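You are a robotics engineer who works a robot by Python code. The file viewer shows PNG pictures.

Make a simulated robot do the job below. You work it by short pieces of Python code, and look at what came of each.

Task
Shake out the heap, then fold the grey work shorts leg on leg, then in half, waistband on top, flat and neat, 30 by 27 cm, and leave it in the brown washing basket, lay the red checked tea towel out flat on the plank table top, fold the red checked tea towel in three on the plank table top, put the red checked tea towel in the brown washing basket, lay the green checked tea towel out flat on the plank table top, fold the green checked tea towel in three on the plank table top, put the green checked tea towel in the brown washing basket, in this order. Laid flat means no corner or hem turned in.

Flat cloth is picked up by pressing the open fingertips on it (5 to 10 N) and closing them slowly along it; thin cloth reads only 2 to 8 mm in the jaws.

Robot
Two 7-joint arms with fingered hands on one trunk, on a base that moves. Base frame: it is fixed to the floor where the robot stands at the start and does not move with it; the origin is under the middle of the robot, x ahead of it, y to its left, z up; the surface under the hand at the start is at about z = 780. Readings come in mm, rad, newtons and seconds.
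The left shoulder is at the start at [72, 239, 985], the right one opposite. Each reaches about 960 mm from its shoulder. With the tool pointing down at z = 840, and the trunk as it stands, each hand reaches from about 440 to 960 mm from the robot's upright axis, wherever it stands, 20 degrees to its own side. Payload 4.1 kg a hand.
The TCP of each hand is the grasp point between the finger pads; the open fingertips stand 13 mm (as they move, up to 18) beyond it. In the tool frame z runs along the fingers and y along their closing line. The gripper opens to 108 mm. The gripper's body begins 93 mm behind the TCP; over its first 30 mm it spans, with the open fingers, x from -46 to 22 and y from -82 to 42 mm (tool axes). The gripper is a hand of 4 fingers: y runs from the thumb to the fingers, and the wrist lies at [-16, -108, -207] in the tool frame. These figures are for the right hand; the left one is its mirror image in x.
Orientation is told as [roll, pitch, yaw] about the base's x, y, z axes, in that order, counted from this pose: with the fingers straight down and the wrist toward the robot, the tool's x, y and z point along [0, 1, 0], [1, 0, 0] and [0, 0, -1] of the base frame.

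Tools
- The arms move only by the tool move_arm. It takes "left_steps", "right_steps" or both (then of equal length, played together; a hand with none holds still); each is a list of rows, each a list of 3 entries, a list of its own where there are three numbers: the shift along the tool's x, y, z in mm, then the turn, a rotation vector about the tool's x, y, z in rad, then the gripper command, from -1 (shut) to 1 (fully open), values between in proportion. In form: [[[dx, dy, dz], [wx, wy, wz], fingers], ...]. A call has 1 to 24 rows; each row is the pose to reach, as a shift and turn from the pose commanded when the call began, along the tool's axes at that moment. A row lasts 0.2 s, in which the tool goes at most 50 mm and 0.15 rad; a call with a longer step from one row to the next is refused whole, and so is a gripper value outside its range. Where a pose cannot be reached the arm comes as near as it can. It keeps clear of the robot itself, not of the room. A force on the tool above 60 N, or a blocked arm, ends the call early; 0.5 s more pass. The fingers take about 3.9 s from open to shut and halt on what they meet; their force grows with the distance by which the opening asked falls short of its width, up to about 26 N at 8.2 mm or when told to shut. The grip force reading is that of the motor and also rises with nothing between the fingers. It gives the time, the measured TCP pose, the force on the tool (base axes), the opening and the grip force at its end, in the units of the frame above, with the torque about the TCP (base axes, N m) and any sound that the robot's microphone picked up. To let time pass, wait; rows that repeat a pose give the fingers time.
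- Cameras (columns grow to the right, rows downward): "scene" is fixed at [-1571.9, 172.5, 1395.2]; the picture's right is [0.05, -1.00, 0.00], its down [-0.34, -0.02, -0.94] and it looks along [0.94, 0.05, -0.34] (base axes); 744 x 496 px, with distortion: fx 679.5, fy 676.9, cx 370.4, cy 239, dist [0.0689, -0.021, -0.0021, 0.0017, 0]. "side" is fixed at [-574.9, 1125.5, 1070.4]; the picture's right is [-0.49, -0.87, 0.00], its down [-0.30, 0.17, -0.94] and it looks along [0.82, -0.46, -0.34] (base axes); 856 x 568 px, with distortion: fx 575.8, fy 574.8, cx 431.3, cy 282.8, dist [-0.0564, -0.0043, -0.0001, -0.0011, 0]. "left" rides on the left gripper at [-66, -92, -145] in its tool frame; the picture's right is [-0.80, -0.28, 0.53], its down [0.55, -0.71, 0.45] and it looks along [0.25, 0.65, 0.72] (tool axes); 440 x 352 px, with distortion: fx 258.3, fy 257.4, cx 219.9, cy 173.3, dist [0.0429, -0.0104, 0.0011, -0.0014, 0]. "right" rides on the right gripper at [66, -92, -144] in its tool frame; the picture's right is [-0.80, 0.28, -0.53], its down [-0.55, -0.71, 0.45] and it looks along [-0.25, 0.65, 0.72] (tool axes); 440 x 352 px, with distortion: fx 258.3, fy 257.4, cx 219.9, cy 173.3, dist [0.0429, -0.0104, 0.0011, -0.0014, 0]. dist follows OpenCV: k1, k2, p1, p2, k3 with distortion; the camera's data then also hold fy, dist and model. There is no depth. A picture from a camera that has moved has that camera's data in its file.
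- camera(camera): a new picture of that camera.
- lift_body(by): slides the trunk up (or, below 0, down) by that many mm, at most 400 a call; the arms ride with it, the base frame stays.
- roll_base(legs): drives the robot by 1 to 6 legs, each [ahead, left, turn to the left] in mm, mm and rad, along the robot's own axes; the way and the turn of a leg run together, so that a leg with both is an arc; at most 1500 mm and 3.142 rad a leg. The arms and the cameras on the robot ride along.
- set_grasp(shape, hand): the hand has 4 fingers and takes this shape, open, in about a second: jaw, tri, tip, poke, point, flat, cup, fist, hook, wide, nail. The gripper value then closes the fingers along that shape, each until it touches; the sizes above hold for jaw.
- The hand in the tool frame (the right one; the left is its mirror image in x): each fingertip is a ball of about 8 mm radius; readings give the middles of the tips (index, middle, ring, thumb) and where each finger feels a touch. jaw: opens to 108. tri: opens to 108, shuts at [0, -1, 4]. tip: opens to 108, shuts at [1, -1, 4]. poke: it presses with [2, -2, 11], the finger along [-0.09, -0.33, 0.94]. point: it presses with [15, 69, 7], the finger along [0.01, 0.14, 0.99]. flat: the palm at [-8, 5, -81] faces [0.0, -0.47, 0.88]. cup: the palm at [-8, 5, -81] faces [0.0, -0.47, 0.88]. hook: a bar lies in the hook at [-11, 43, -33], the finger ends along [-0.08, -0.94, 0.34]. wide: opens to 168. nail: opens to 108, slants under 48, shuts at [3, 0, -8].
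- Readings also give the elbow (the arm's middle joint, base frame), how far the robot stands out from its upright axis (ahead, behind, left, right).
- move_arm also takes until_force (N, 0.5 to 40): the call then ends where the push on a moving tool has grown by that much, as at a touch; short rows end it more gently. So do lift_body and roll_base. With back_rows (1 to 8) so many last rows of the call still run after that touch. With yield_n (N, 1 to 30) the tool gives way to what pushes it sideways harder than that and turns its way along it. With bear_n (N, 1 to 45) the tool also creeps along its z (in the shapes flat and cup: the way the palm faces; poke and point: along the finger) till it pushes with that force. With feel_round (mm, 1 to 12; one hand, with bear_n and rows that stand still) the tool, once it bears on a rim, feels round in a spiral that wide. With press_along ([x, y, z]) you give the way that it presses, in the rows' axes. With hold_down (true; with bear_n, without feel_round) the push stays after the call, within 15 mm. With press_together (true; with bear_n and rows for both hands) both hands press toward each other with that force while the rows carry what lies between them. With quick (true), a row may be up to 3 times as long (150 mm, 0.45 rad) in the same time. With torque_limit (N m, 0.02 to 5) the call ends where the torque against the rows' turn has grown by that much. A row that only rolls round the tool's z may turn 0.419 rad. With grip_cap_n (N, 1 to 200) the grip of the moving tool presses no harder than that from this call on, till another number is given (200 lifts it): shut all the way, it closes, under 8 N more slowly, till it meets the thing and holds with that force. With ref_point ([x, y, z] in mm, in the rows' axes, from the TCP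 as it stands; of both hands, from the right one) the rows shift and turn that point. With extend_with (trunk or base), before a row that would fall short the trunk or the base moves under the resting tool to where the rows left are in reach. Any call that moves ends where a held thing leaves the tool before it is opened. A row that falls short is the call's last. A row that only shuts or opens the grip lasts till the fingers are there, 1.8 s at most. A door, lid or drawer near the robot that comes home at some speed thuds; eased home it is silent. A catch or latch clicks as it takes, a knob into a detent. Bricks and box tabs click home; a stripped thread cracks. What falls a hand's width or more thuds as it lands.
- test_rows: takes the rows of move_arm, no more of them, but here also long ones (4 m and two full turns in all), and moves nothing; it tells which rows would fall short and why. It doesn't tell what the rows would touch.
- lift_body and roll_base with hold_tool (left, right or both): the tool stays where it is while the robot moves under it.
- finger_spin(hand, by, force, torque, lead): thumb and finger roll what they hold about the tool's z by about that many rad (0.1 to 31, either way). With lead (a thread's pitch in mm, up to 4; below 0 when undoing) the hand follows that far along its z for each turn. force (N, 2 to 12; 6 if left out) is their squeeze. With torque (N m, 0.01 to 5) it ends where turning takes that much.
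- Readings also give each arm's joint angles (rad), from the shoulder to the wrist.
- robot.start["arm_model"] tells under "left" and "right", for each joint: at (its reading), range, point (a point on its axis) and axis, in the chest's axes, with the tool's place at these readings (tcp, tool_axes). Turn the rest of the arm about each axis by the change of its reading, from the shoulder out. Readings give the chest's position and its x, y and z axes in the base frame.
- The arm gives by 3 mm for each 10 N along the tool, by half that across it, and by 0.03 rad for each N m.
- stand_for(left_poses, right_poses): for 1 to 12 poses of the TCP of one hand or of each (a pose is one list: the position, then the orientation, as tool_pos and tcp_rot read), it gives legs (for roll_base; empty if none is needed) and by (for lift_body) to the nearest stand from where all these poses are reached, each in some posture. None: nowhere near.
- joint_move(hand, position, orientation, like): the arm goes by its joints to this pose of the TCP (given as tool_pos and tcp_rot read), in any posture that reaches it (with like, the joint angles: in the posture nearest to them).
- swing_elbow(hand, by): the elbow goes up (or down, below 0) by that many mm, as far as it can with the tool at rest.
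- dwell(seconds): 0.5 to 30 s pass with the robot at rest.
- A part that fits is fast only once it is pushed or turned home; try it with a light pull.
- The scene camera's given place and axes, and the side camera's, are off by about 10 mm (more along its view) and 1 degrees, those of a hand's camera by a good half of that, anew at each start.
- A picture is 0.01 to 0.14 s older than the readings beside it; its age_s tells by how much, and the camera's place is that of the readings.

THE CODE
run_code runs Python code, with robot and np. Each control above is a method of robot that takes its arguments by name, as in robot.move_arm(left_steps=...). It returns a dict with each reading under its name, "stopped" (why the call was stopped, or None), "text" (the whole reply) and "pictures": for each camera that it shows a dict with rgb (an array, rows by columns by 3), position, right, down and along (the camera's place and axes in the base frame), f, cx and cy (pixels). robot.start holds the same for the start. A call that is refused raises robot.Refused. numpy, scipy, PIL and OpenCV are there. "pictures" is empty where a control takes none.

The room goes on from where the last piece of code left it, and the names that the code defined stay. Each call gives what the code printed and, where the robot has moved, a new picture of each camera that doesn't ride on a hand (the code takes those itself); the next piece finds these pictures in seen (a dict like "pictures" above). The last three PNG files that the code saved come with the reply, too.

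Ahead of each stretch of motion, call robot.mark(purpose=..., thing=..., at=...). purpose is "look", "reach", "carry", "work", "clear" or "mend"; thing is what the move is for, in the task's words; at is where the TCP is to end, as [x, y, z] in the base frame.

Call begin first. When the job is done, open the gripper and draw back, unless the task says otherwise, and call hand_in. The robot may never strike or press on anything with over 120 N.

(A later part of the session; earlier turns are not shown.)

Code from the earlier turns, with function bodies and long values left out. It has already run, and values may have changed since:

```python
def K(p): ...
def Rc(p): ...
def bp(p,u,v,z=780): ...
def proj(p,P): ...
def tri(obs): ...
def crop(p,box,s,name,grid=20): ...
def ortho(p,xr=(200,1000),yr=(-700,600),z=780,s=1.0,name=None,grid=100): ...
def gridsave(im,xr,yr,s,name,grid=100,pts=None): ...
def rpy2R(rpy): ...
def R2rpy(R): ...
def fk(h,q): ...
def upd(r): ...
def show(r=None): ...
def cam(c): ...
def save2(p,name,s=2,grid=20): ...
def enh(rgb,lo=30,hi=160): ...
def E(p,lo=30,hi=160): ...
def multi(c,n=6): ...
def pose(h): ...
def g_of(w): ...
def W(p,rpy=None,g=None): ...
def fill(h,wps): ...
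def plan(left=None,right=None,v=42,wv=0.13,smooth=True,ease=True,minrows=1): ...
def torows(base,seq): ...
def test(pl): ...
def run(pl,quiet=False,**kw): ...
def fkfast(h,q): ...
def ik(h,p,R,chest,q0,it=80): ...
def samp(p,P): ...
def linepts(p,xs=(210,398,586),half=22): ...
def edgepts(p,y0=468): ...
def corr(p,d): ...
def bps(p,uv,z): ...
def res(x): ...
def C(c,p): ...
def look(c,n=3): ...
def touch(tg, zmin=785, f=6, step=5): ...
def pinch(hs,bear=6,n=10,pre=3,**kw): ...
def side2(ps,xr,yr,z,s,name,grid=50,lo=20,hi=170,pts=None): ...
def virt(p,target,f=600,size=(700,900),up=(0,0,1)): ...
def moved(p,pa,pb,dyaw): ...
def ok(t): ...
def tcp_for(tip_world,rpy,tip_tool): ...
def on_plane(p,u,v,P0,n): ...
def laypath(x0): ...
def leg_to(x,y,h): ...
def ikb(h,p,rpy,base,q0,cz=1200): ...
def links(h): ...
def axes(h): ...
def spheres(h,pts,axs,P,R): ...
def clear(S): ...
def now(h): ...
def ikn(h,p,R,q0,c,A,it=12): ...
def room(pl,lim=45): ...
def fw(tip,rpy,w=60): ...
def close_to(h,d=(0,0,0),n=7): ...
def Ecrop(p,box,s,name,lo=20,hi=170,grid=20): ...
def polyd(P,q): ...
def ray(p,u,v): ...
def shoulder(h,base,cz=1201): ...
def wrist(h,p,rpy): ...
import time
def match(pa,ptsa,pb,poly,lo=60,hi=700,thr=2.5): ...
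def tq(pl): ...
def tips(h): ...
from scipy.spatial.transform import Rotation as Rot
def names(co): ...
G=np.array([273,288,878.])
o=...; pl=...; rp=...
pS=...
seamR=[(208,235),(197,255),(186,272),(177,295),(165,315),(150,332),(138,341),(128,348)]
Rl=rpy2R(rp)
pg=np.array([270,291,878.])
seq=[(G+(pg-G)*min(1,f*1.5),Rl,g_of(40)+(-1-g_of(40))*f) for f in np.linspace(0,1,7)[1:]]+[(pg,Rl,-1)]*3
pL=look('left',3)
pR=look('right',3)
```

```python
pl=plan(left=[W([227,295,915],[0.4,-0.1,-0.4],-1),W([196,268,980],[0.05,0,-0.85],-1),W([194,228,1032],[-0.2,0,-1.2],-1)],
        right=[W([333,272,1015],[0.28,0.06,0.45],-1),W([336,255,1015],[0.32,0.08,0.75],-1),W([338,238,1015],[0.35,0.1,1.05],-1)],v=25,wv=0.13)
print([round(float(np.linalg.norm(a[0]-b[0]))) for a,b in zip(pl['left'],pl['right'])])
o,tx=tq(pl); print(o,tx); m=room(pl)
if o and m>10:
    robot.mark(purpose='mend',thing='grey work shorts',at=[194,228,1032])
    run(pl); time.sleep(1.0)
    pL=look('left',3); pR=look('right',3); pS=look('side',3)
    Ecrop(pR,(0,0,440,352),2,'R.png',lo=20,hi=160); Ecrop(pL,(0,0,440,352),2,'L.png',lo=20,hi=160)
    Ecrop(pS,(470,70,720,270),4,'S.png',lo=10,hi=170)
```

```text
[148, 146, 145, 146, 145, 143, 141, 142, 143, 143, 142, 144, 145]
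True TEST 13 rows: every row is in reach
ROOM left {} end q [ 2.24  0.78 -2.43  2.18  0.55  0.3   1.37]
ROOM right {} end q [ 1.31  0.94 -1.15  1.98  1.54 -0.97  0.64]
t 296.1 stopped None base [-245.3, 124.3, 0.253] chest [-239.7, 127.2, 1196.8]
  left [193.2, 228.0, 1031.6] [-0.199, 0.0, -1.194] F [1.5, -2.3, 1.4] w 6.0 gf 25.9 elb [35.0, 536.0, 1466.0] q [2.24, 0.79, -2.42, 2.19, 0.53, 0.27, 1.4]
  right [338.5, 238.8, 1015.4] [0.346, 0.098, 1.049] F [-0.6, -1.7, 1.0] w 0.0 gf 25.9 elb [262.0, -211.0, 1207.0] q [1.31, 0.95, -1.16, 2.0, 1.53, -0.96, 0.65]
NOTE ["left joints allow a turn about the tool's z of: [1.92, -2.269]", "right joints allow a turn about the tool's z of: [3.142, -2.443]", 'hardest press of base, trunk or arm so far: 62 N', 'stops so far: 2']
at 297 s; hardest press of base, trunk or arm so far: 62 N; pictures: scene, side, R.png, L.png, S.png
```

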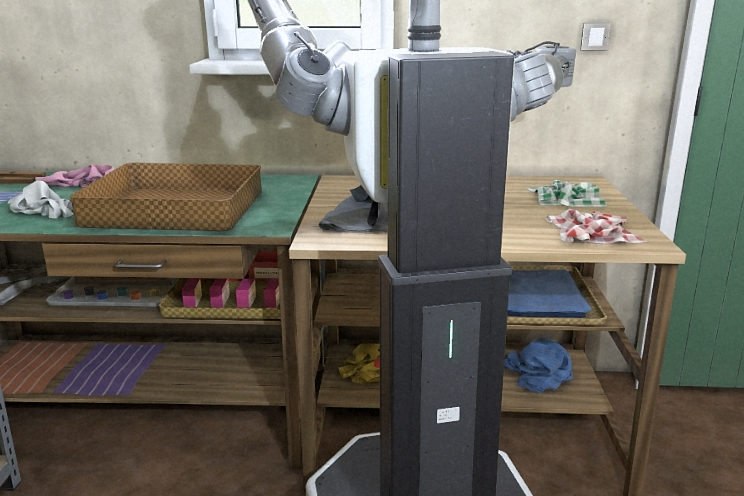

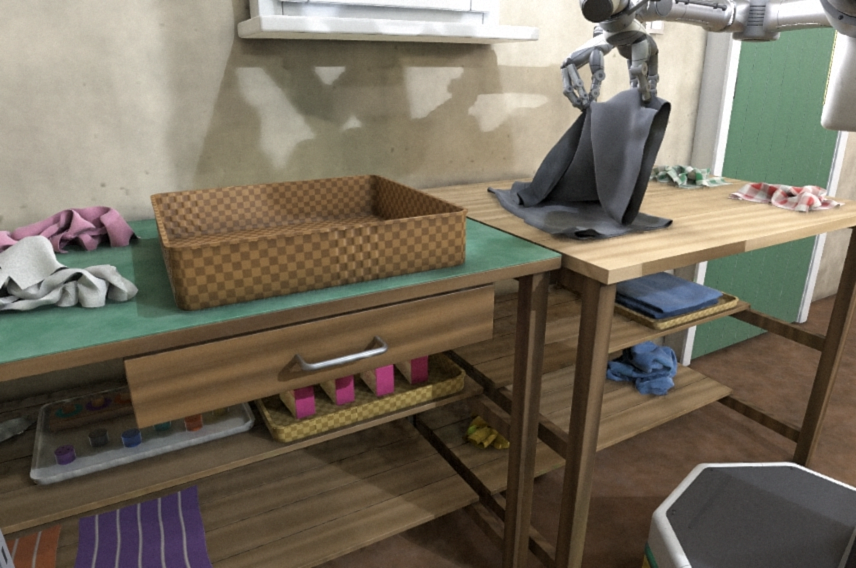

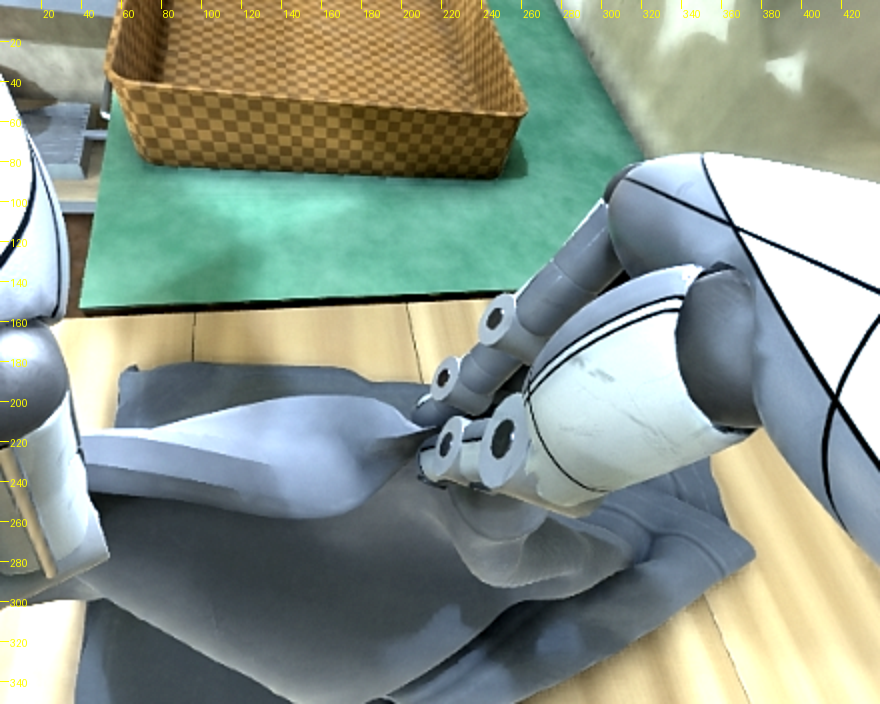

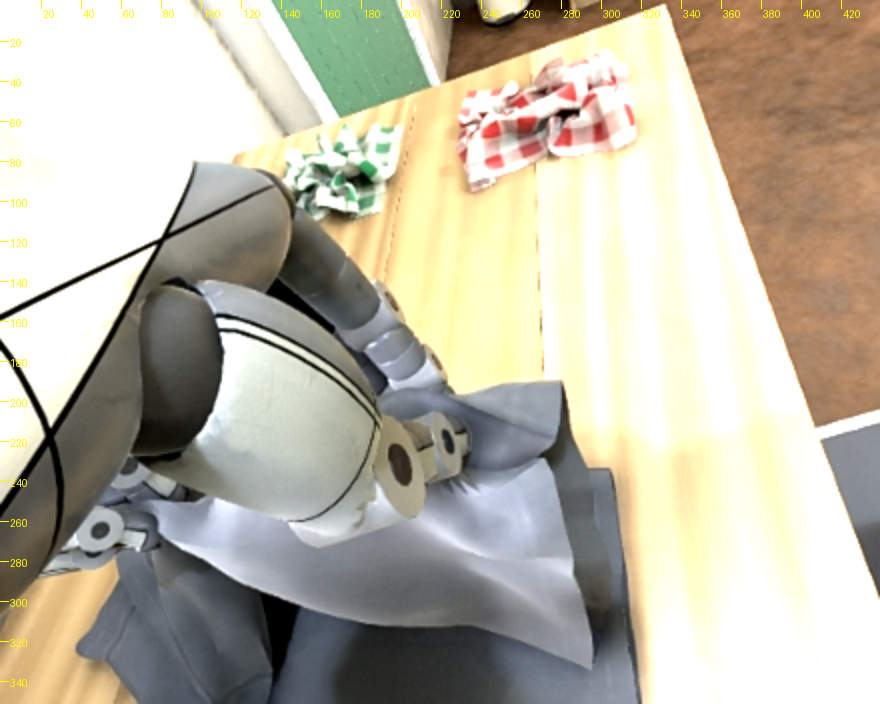

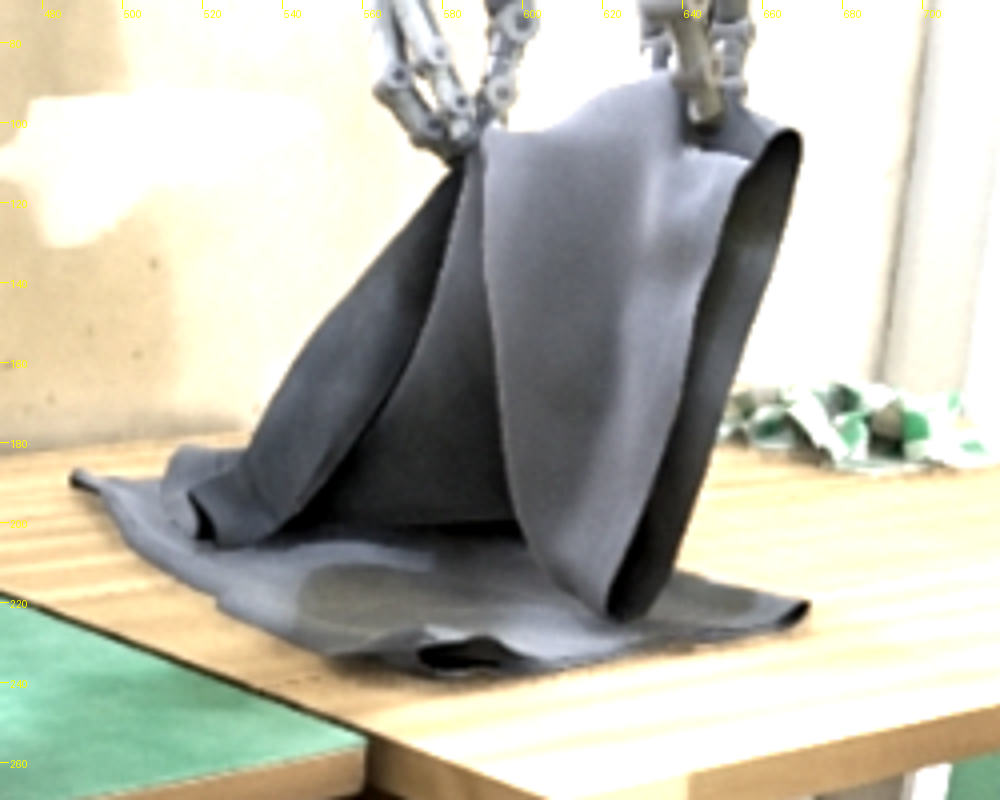

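```python
pL=look('left',4); pS=look('side',4); pC=look('scene',4)
Ecrop(pL,(0,230,200,352),6,'L.png',lo=30,hi=140,grid=10)
Ecrop(pS,(480,140,600,230),10,'S.png',lo=10,hi=150,grid=10)
ortho(E(pR,30,150),(130,700),(50,450),795,1.8,'O.png',50)
```

```text
at 297 s; hardest press of base, trunk or arm so far: 62 N; pictures: L.png, S.png, O.png
```

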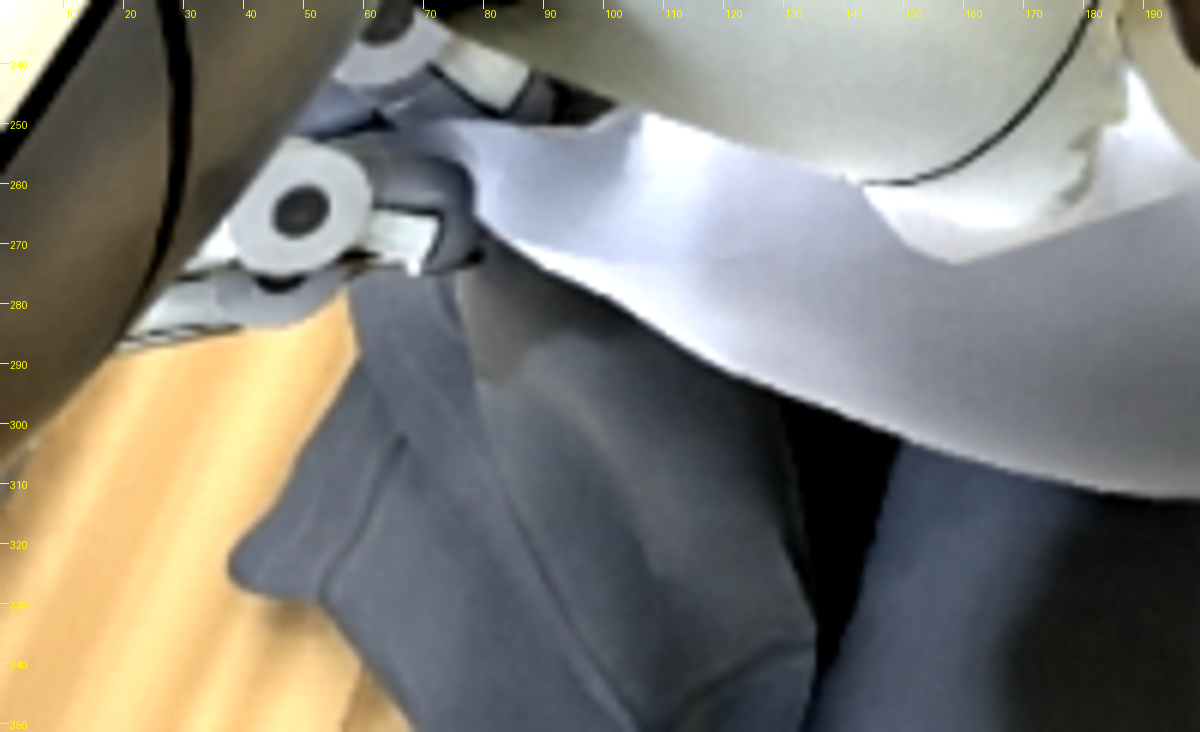

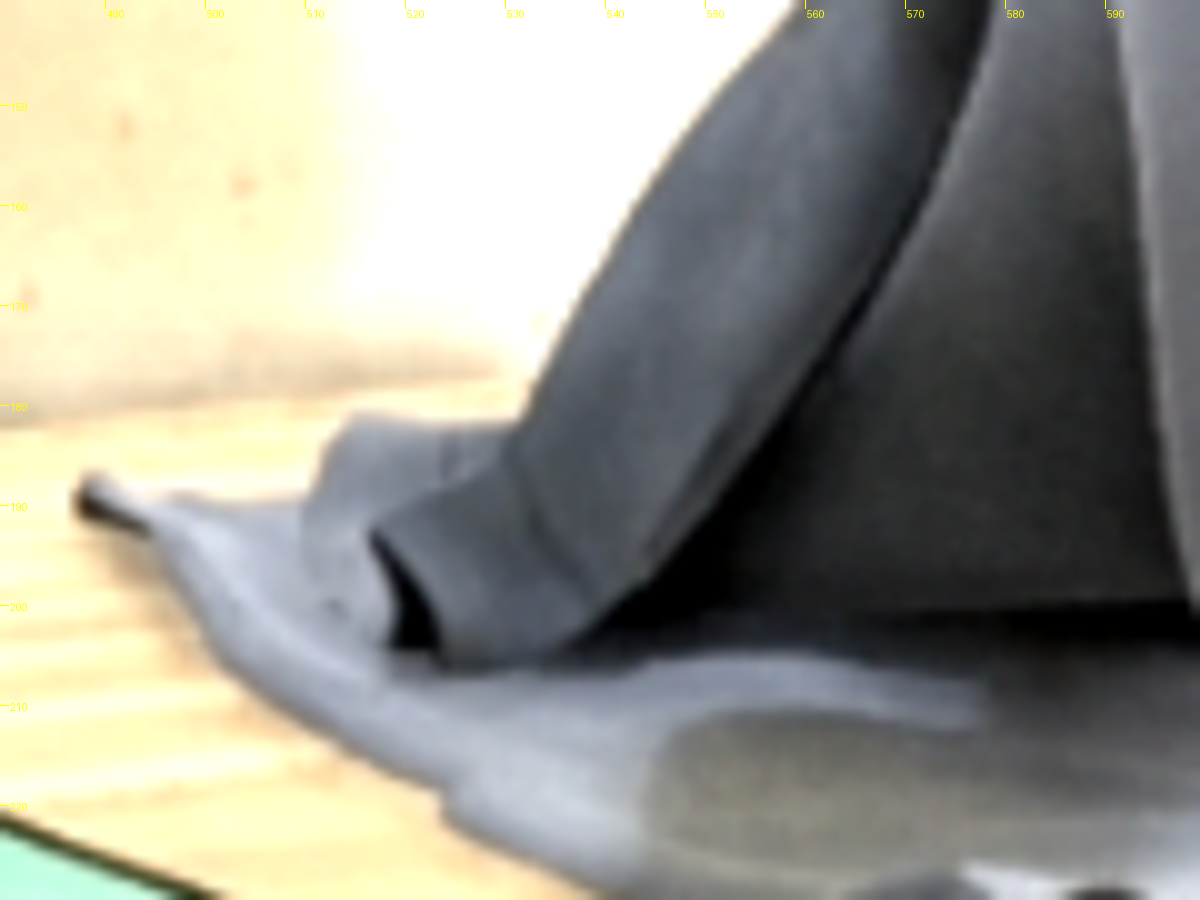

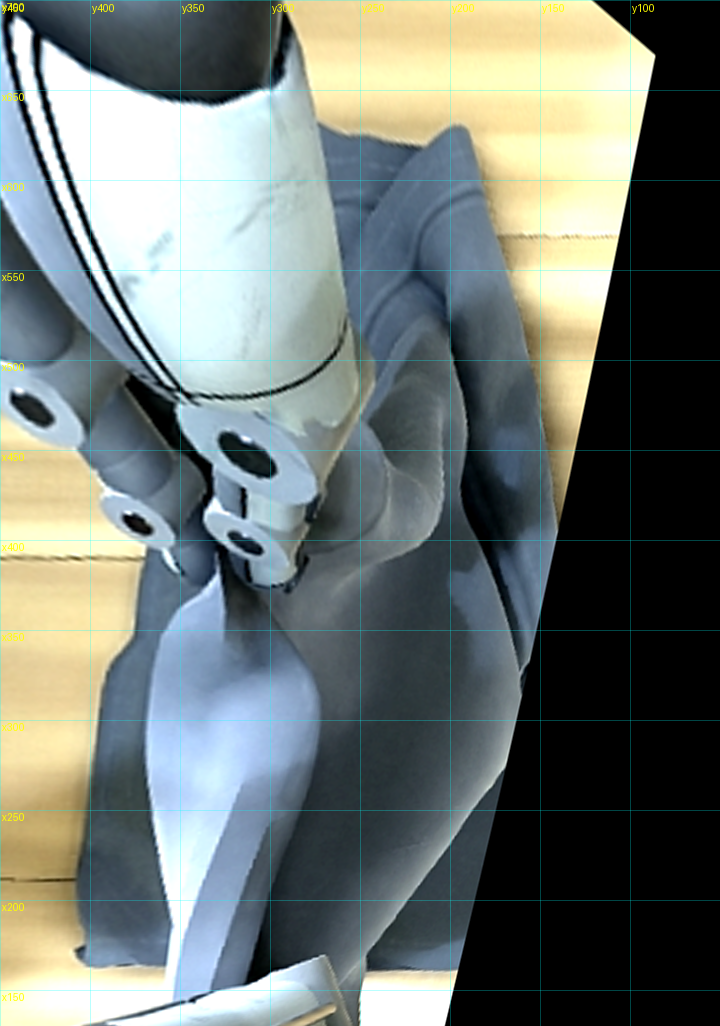

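```python
robot.mark(purpose='mend',thing='grey work shorts',at=[340,255,1010])
r=robot.roll_base(legs=[[80,0,0]],hold_tool='both'); upd(r); show()
pl=plan(left=[W([197,224,1050],[-0.15,0,-1.2],-1),W([200,222,1062],[-0.1,0,-1.2],-1)],right=[W([328,250,1008],[0.4,0.4,1.15],-1),W([318,262,998],[0.45,0.7,1.25],-1)],v=14,wv=0.13)
Rr=rpy2R([0.45,0.7,1.25]); pr=np.array([318,262,998.])
ex_r=[(pr,Rr,g_of(14)),(pr,Rr,g_of(28)),(pr+[12,0,12],Rr,g_of(40)),(pr+[35,0,25],Rr,g_of(50)),(pr+[65,0,30],Rr,g_of(56))]
Rl=rpy2R([-0.1,0,-1.2]); pl0=np.array([200,222,1062.])
ex_l=[(pl0,Rl,-1),(pl0,Rl,-1),(pl0+[-6,-3,12],Rl,-1),(pl0+[-13,-7,26],Rl,-1),(pl0+[-18,-10,36],Rl,-1)]
pl['left']+=ex_l; pl['right']+=ex_r
print([round(float(np.linalg.norm(a[0]-b[0]))) for a,b in zip(pl['left'],pl['right'])])
o,tx=tq(pl); print(o,tx); m=room(pl)
if o and m>10:
    run(pl); time.sleep(1.0)
    pL=look('left',3); pR=look('right',3); pS=look('side',3)
    Ecrop(pR,(0,0,440,352),2,'R.png',lo=20,hi=160); Ecrop(pL,(0,0,440,352),2,'L.png',lo=20,hi=160)
    Ecrop(pS,(470,40,720,270),4,'S.png',lo=10,hi=170)
```

```text
t 299.4 stopped None base [-167.3, 140.8, 0.257] chest [-161.8, 147.3, 1196.8]
  left [194.7, 228.2, 1031.4] [-0.197, 0.0, -1.194] F [0.8, -1.1, -2.1] w 6.0 gf 26.0 elb [101.0, 585.0, 1457.0] q [2.2, 0.88, -2.31, 2.44, 0.51, 0.03, 1.41]
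  right [339.5, 238.7, 1015.6] [0.345, 0.098, 1.047] F [0.7, -1.7, -0.7] w 0.0 gf 26.0 elb [327.0, -224.0, 1205.0] q [1.26, 1.03, -1.15, 2.27, 1.39, -0.96, 0.88]
[144, 142, 140, 139, 140, 140, 140, 140, 156, 184, 219]
True TEST 11 rows: every row is in reach
ROOM left {} end q [ 2.45  0.89 -2.34  2.49  0.56  0.07  1.48]
ROOM right {'sill': (32, 'wrist', 10)} end q [ 1.53  0.65 -1.24  1.55  1.98 -1.53  0.5 ]
t 304.1 stopped None base [-167.3, 140.8, 0.257] chest [-161.5, 147.9, 1196.7]
  left [182.3, 211.6, 1097.7] [-0.099, 0.0, -1.199] F [1.1, -0.8, -1.7] w 5.9 gf 25.5 elb [48.0, 555.0, 1523.0] q [2.46, 0.89, -2.33, 2.5, 0.57, 0.06, 1.48]
  right [382.9, 262.2, 1028.3] [0.45, 0.698, 1.253] F [0.1, -2.7, -0.5] w 55.0 gf 0.0 elb [364.0, -62.0, 1245.0] q [1.53, 0.66, -1.24, 1.57, 1.98, -1.53, 0.51]
NOTE ["left joints allow a turn about the tool's z of: [6.283, -0.698]", "right joints allow a turn about the tool's z of: [2.094, -1.222]", 'hardest press of base, trunk or arm so far: 62 N', 'stops so far: 2']
at 305 s; hardest press of base, trunk or arm so far: 62 N; pictures: scene, side, R.png, L.png, S.png
```

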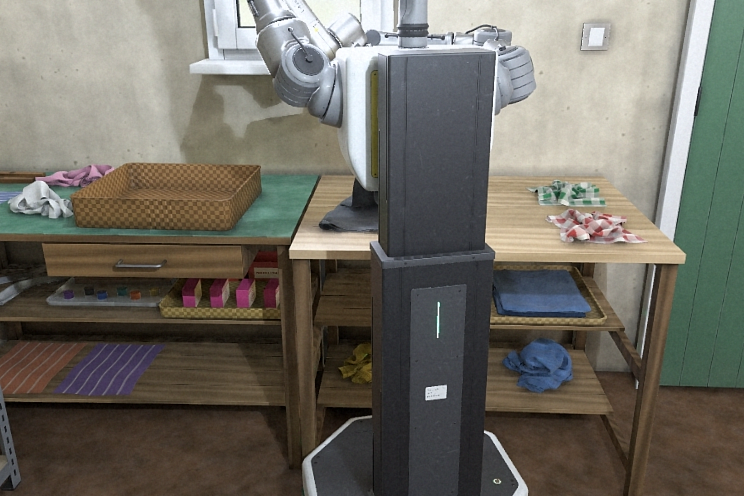

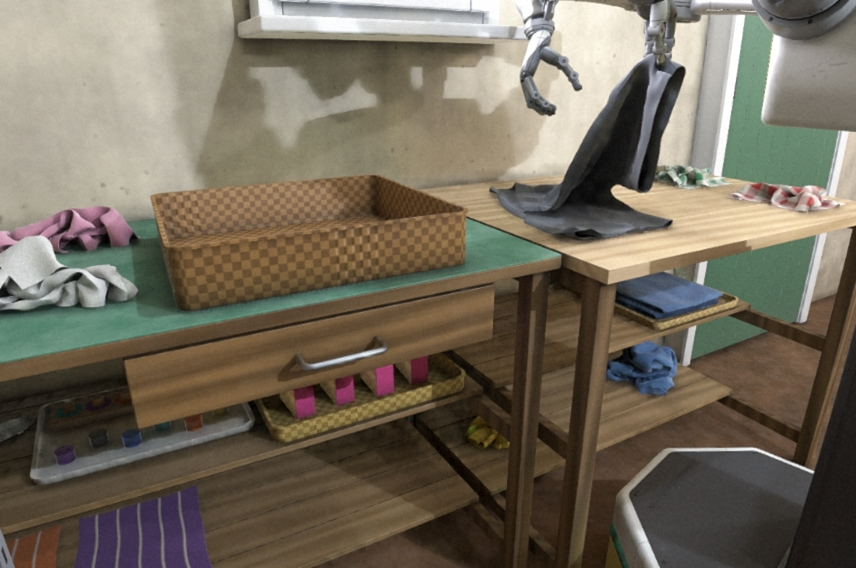

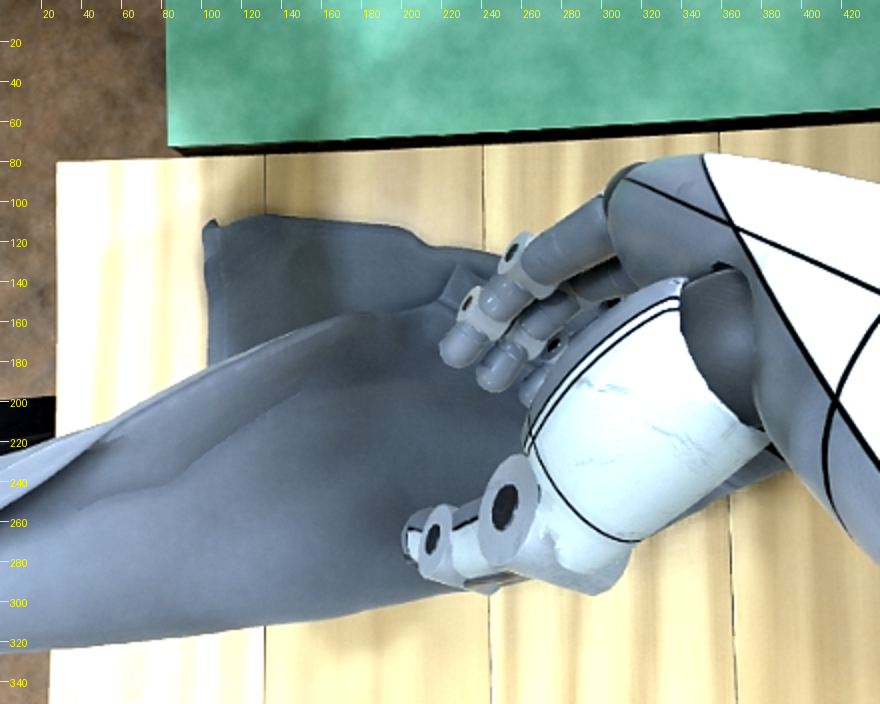

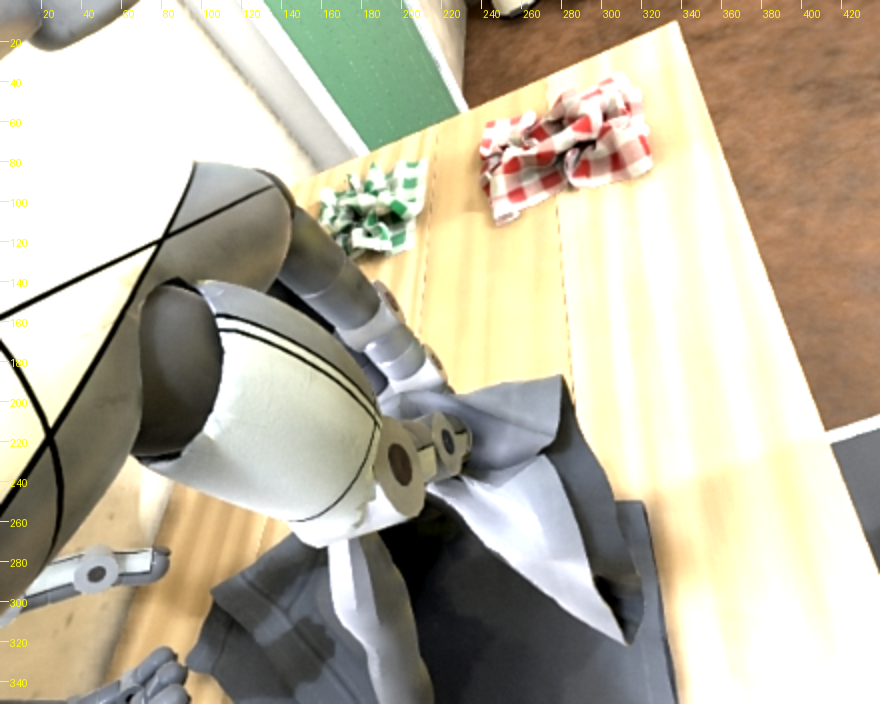

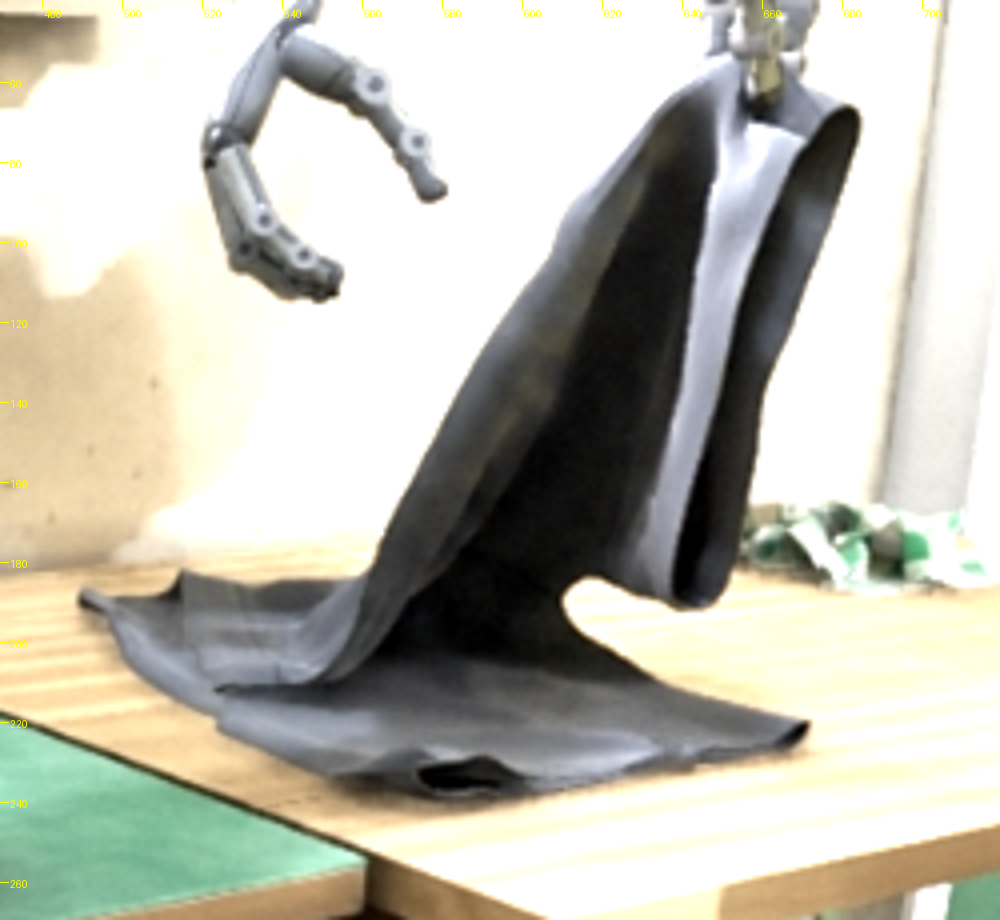

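```python
Ecrop(pR,(100,110,280,230),6,'R.png',lo=50,hi=140,grid=10)
Ecrop(pS,(505,130,625,230),9,'S.png',lo=10,hi=130,grid=10)
print('corner',tri([(pR,228,131),(pS,523,211)]))
seamS=[(523,212),(540,211),(552,208),(560,202),(570,190),(585,172),(600,148),(615,112),(635,75)]
match(pR,[(228,131),(222,143),(216,151),(205,154),(190,156),(170,156),(150,163),(130,172),(90,190),(50,212)],pS,seamS)
ortho(E(pR,30,150),(130,700),(50,450),795,1.8,'O.png',50)
```

```text
corner (array([372.72478423, 367.01177594, 797.99742615]), [0.7066800518221238, 0.706680051822207])
(228, 131) [([372.0, 367.0, 796.0], [523.0, 212.0], 0.3)]
(222, 143) [([362.0, 348.0, 797.0], [534.0, 211.0], 0.1)]
(216, 151) [([353.0, 335.0, 800.0], [541.0, 211.0], 0.1)]
(205, 154) [([336.0, 330.0, 806.0], [549.0, 209.0], 0.2)]
(190, 156) [([315.0, 325.0, 819.0], [557.0, 204.0], 0.1)]
(170, 156) [([291.0, 324.0, 845.0], [567.0, 194.0], 0.1)]
(150, 163) [([273.0, 312.0, 875.0], [579.0, 180.0], 0.2)]
(130, 172) [([259.0, 299.0, 906.0], [590.0, 165.0], 0.1)]
(90, 190) [([244.0, 280.0, 962.0], [605.0, 136.0], 0.1)]
(50, 212) [([238.0, 264.0, 1007.0], [615.0, 112.0], 0.2)]
at 305 s; hardest press of base, trunk or arm so far: 62 N; pictures: R.png, S.png, O.png
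```

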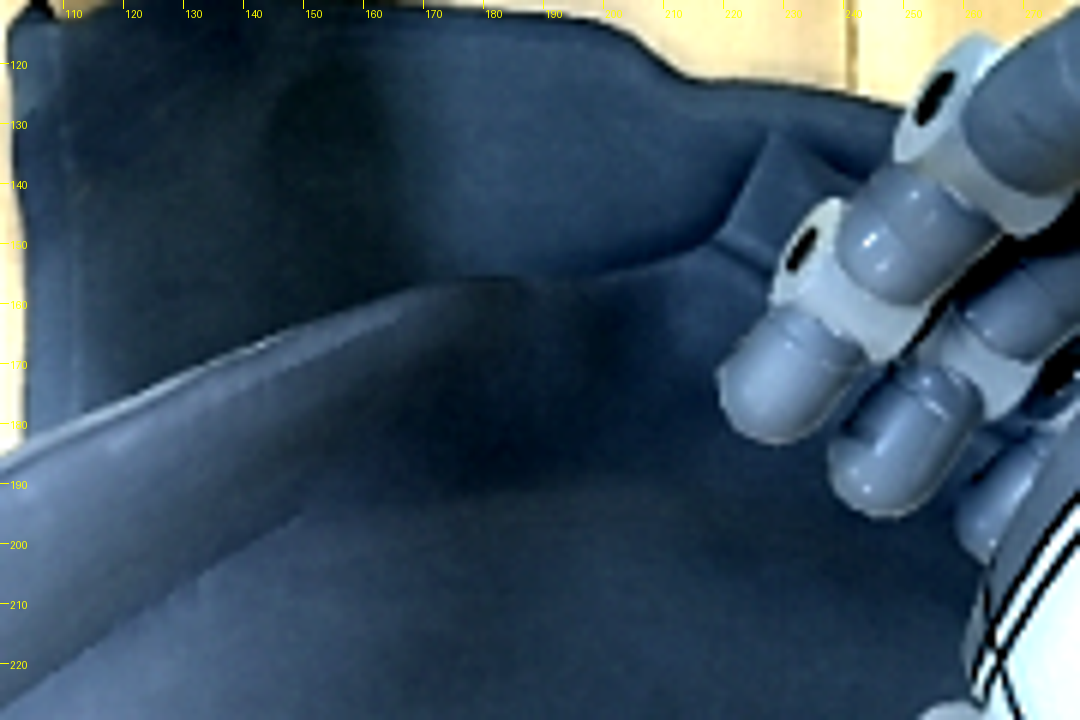

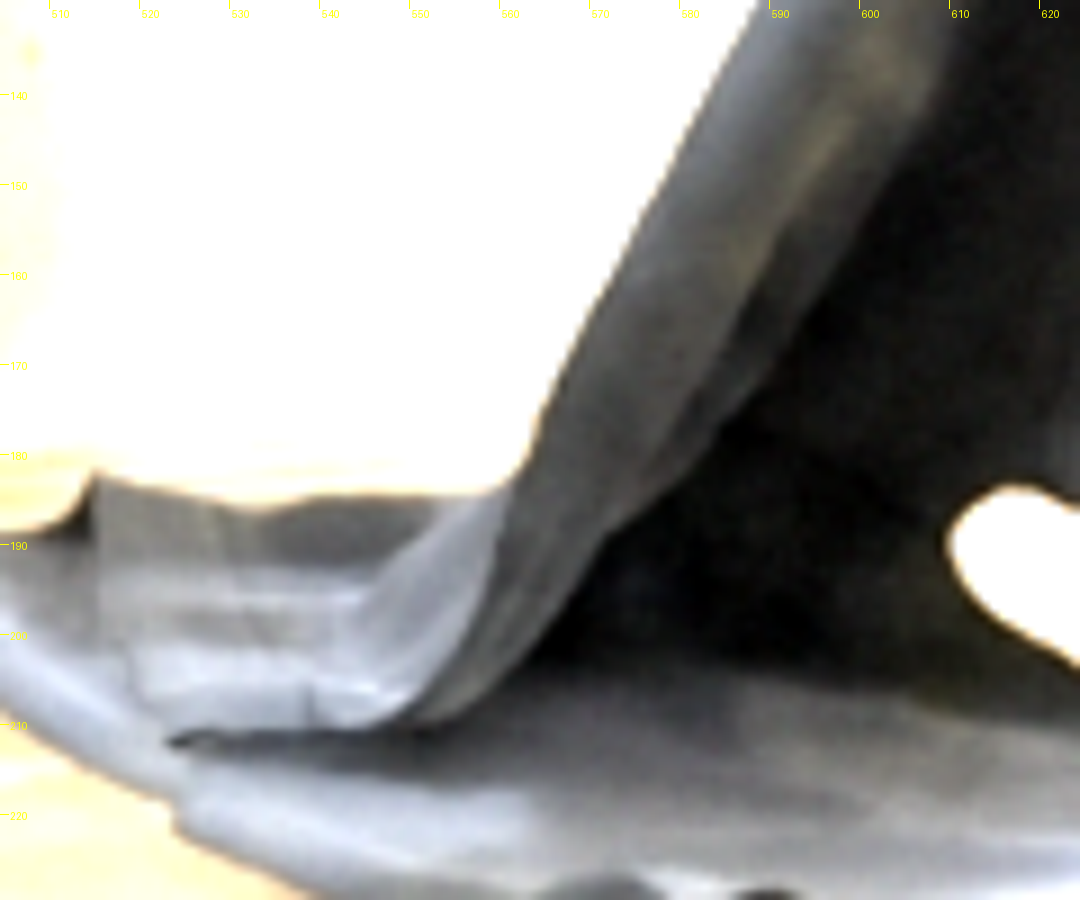

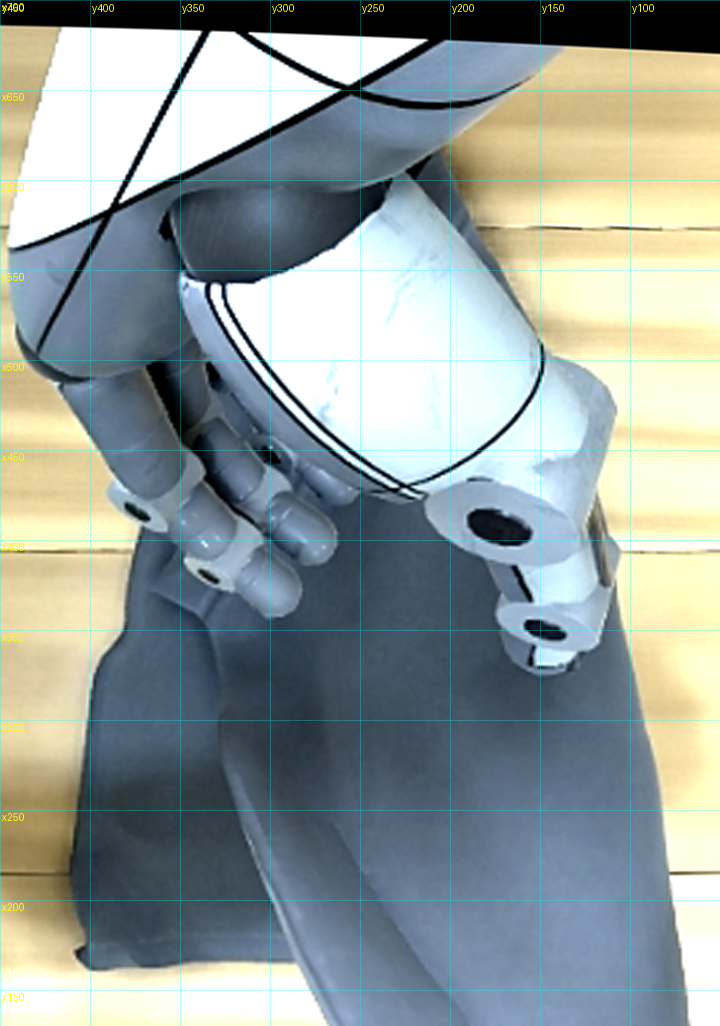

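```python
ft=np.array([0,23,4.]); nn=np.array([0.7,0,0.71]); Eg=np.array([293,324,843.])
for pit,yaw,lean in ((0.85,1.5,0.65),(0.8,1.35,0.6),(0.75,1.25,0.5)):
    Rg=Rot.from_rotvec([0,lean,0]).as_matrix()@rpy2R([0,pit,yaw])
    F0=Eg+[0,28,0]-nn*14; F1=Eg+[0,-14,0]-nn*14
    pl=plan(right=[W(F0+[55,10,75]-Rg@ft,Rg,g_of(36)),W(F0+[10,4,14]-Rg@ft,Rg,g_of(30)),W(F0-Rg@ft,Rg,g_of(30))],v=35)
    pl2={'right':pl['right']+[(F0+(F1-F0)*s-Rg@ft,Rg,g_of(30)) for s in (0.5,1)]}
    o,tx=tq(pl2); print(pit,yaw,lean,o,tx)
    if o: break
m=room(pl2); print(m)
if o and m>12:
    robot.mark(purpose='reach',thing='grey work shorts',at=np.round(F1-Rg@ft).tolist())
    run(pl); 
    pR=look('right',3); pS=look('side',3)
    Ecrop(pR,(80,100,330,330),4,'R.png',lo=20,hi=150,grid=10); Ecrop(pS,(495,120,625,230),8,'S.png',lo=10,hi=150,grid=10)
    print(tips('right').round())
```

```text
0.85 1.5 0.65 True TEST 11 rows: every row is in reach
ROOM right {'sill': (9, 'wrist', 2)} end q [ 1.32  0.2  -1.35  1.17  1.97 -1.71 -0.11]
9
at 305 s; hardest press of base, trunk or arm so far: 62 N; pictures: scene, side
```

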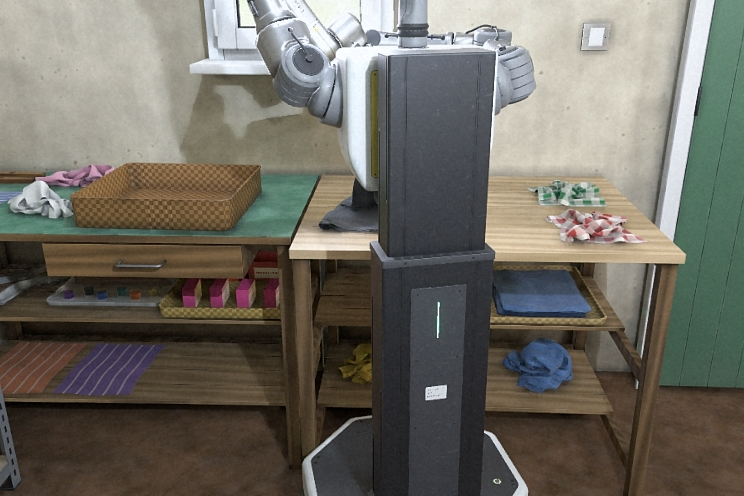

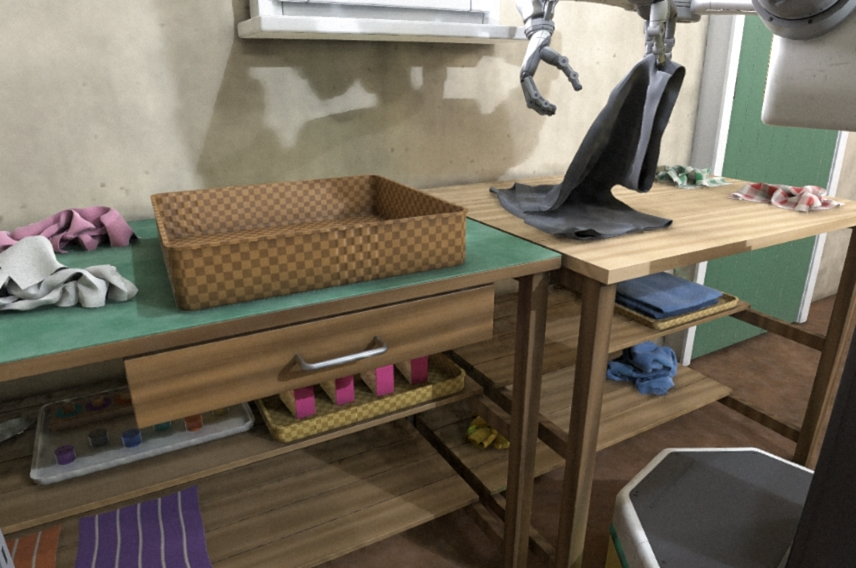

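```python
Rg=Rot.from_rotvec([0,0.62,0]).as_matrix()@rpy2R([0,0.85,1.5])
Rm=Rot.from_rotvec([0,0.42,0]).as_matrix()@rpy2R([0,0.8,1.4])
pl=plan(right=[W([345,325,965],Rm,g_of(44)),W(F0+[30,10,55]-Rg@ft,Rg,g_of(34)),W(F0+[6,3,9]-Rg@ft,Rg,g_of(30)),W(F0-Rg@ft,Rg,g_of(30))],v=35)
pl2={'right':pl['right']+[(F0+(F1-F0)*s-Rg@ft,Rg,g_of(30)) for s in (0.5,1)]}
o,tx=tq(pl2); m=room(pl2); print(o,tx,m)
if o and m>20:
    robot.mark(purpose='reach',thing='grey work shorts',at=np.round(F1-Rg@ft).tolist())
    run(pl); 
    pR=look('right',3); pS=look('side',3)
    Ecrop(pR,(80,100,330,330),4,'R.png',lo=20,hi=150,grid=10); Ecrop(pS,(495,120,625,230),8,'S.png',lo=10,hi=150,grid=10)
    print(tips('right').round())
```

```text
ROOM right {'sill': (28, 'wrist', 1)} end q [ 1.32  0.21 -1.36  1.2   1.95 -1.69 -0.08]
True TEST 11 rows: every row is in reach 28
t 308.2 stopped None base [-167.3, 140.8, 0.257] chest [-161.8, 148.9, 1197.3]
  left [182.4, 212.8, 1097.8] [-0.099, -0.002, -1.199] F [0.2, -1.5, -1.6] w 5.9 gf 26.0 elb [48.0, 555.0, 1523.0] q [2.45, 0.89, -2.33, 2.5, 0.57, 0.06, 1.48]
  right [294.4, 339.5, 849.0] [0.852, 0.695, 2.114] F [0.0, -3.7, 1.9] w 29.1 gf 0.1 elb [309.0, 115.0, 1111.0] q [1.35, 0.09, -1.34, 1.02, 1.93, -1.72, -0.13]
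NOTE ["right joints allow a turn about the tool's z of: [1.396, -0.349]", 'hardest press of base, trunk or arm so far: 62 N', 'stops so far: 2']
[[277. 350. 837.]
 [292. 351. 827.]
 [308. 354. 817.]
 [303. 323. 862.]]
at 308 s; hardest press of base, trunk or arm so far: 62 N; pictures: scene, side, R.png, S.png
```

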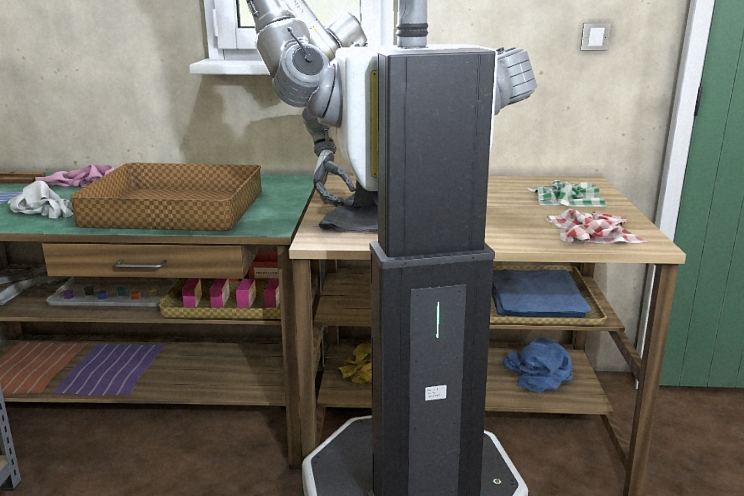

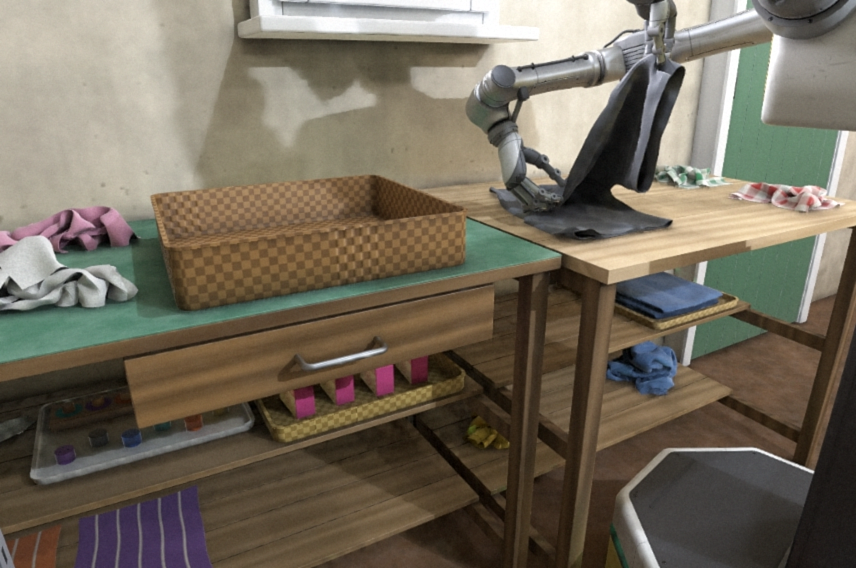

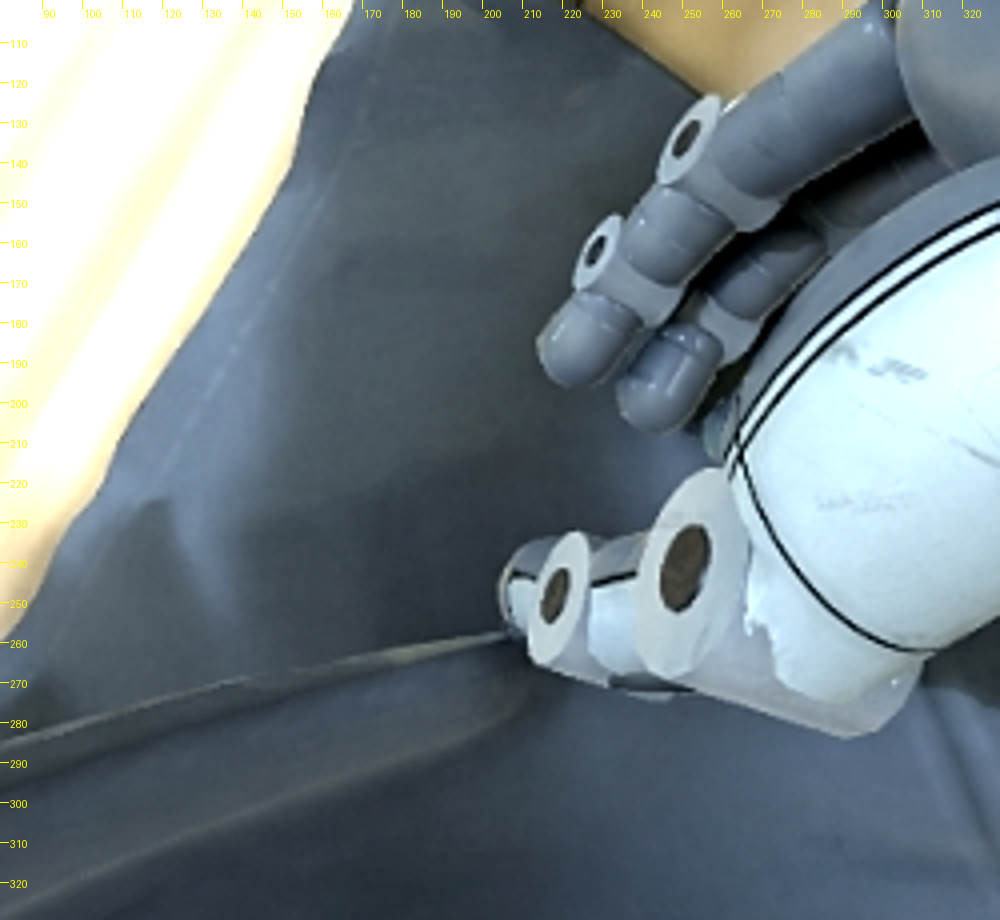

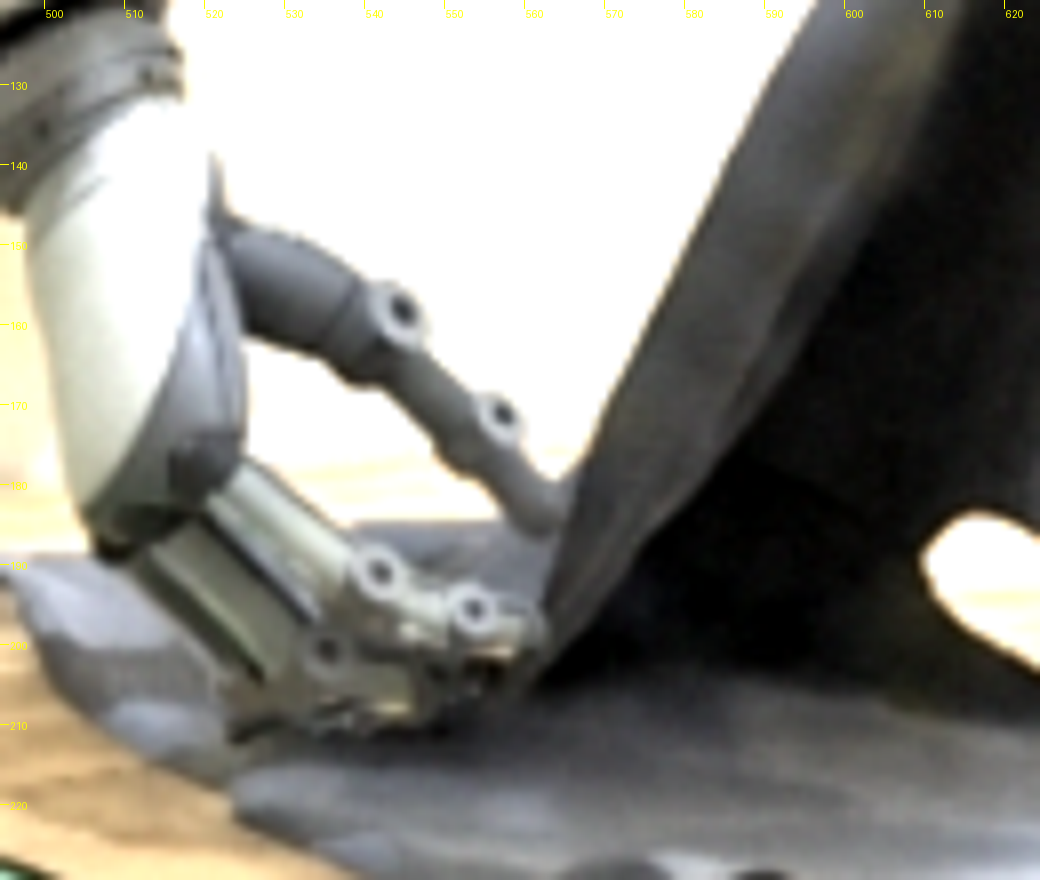

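```python
seamS=[(556,208),(562,203),(569,195),(577,185),(588,171),(600,150),(615,112)]
match(pR,[(205,258),(185,261),(165,265),(140,270),(110,278),(80,286)],pS,seamS,lo=60,hi=400,thr=3)
ridS=[(561,198),(564,188),(567,177),(575,160),(585,140),(597,120)]
print('ridge'); match(pR,[(210,272),(200,282),(170,293),(140,303),(110,315)],pS,ridS,lo=60,hi=400,thr=3)
print(proj(pS,tips('right')).round(1))
```

```text
(205, 258) [([297.0, 305.0, 846.0], [572.0, 192.0], 0.2)]
(185, 261) [([289.0, 300.0, 859.0], [576.0, 186.0], 0.2)]
(165, 265) [([283.0, 296.0, 871.0], [581.0, 180.0], 0.1)]
(140, 270) [([277.0, 291.0, 885.0], [586.0, 174.0], 0.1)]
(110, 278) [([271.0, 285.0, 900.0], [590.0, 166.0], 0.3)]
(80, 286) [([266.0, 281.0, 914.0], [594.0, 160.0], 0.4)]
ridge
(210, 272) [([309.0, 311.0, 868.0], [566.0, 181.0], 0.1)]
(200, 282) [([310.0, 307.0, 878.0], [568.0, 176.0], 0.0)]
(170, 293) [([304.0, 302.0, 897.0], [572.0, 166.0], 0.2)]
(140, 303) [([299.0, 299.0, 913.0], [576.0, 159.0], 0.2)]
(110, 315) [([295.0, 296.0, 926.0], [579.0, 152.0], 0.0)]
[[561.  200.3]
 [555.4 203.9]
 [548.9 207.4]
 [563.5 184.8]]
at 308 s; hardest press of base, trunk or arm so far: 62 N; pictures: none, as the robot has not moved
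```

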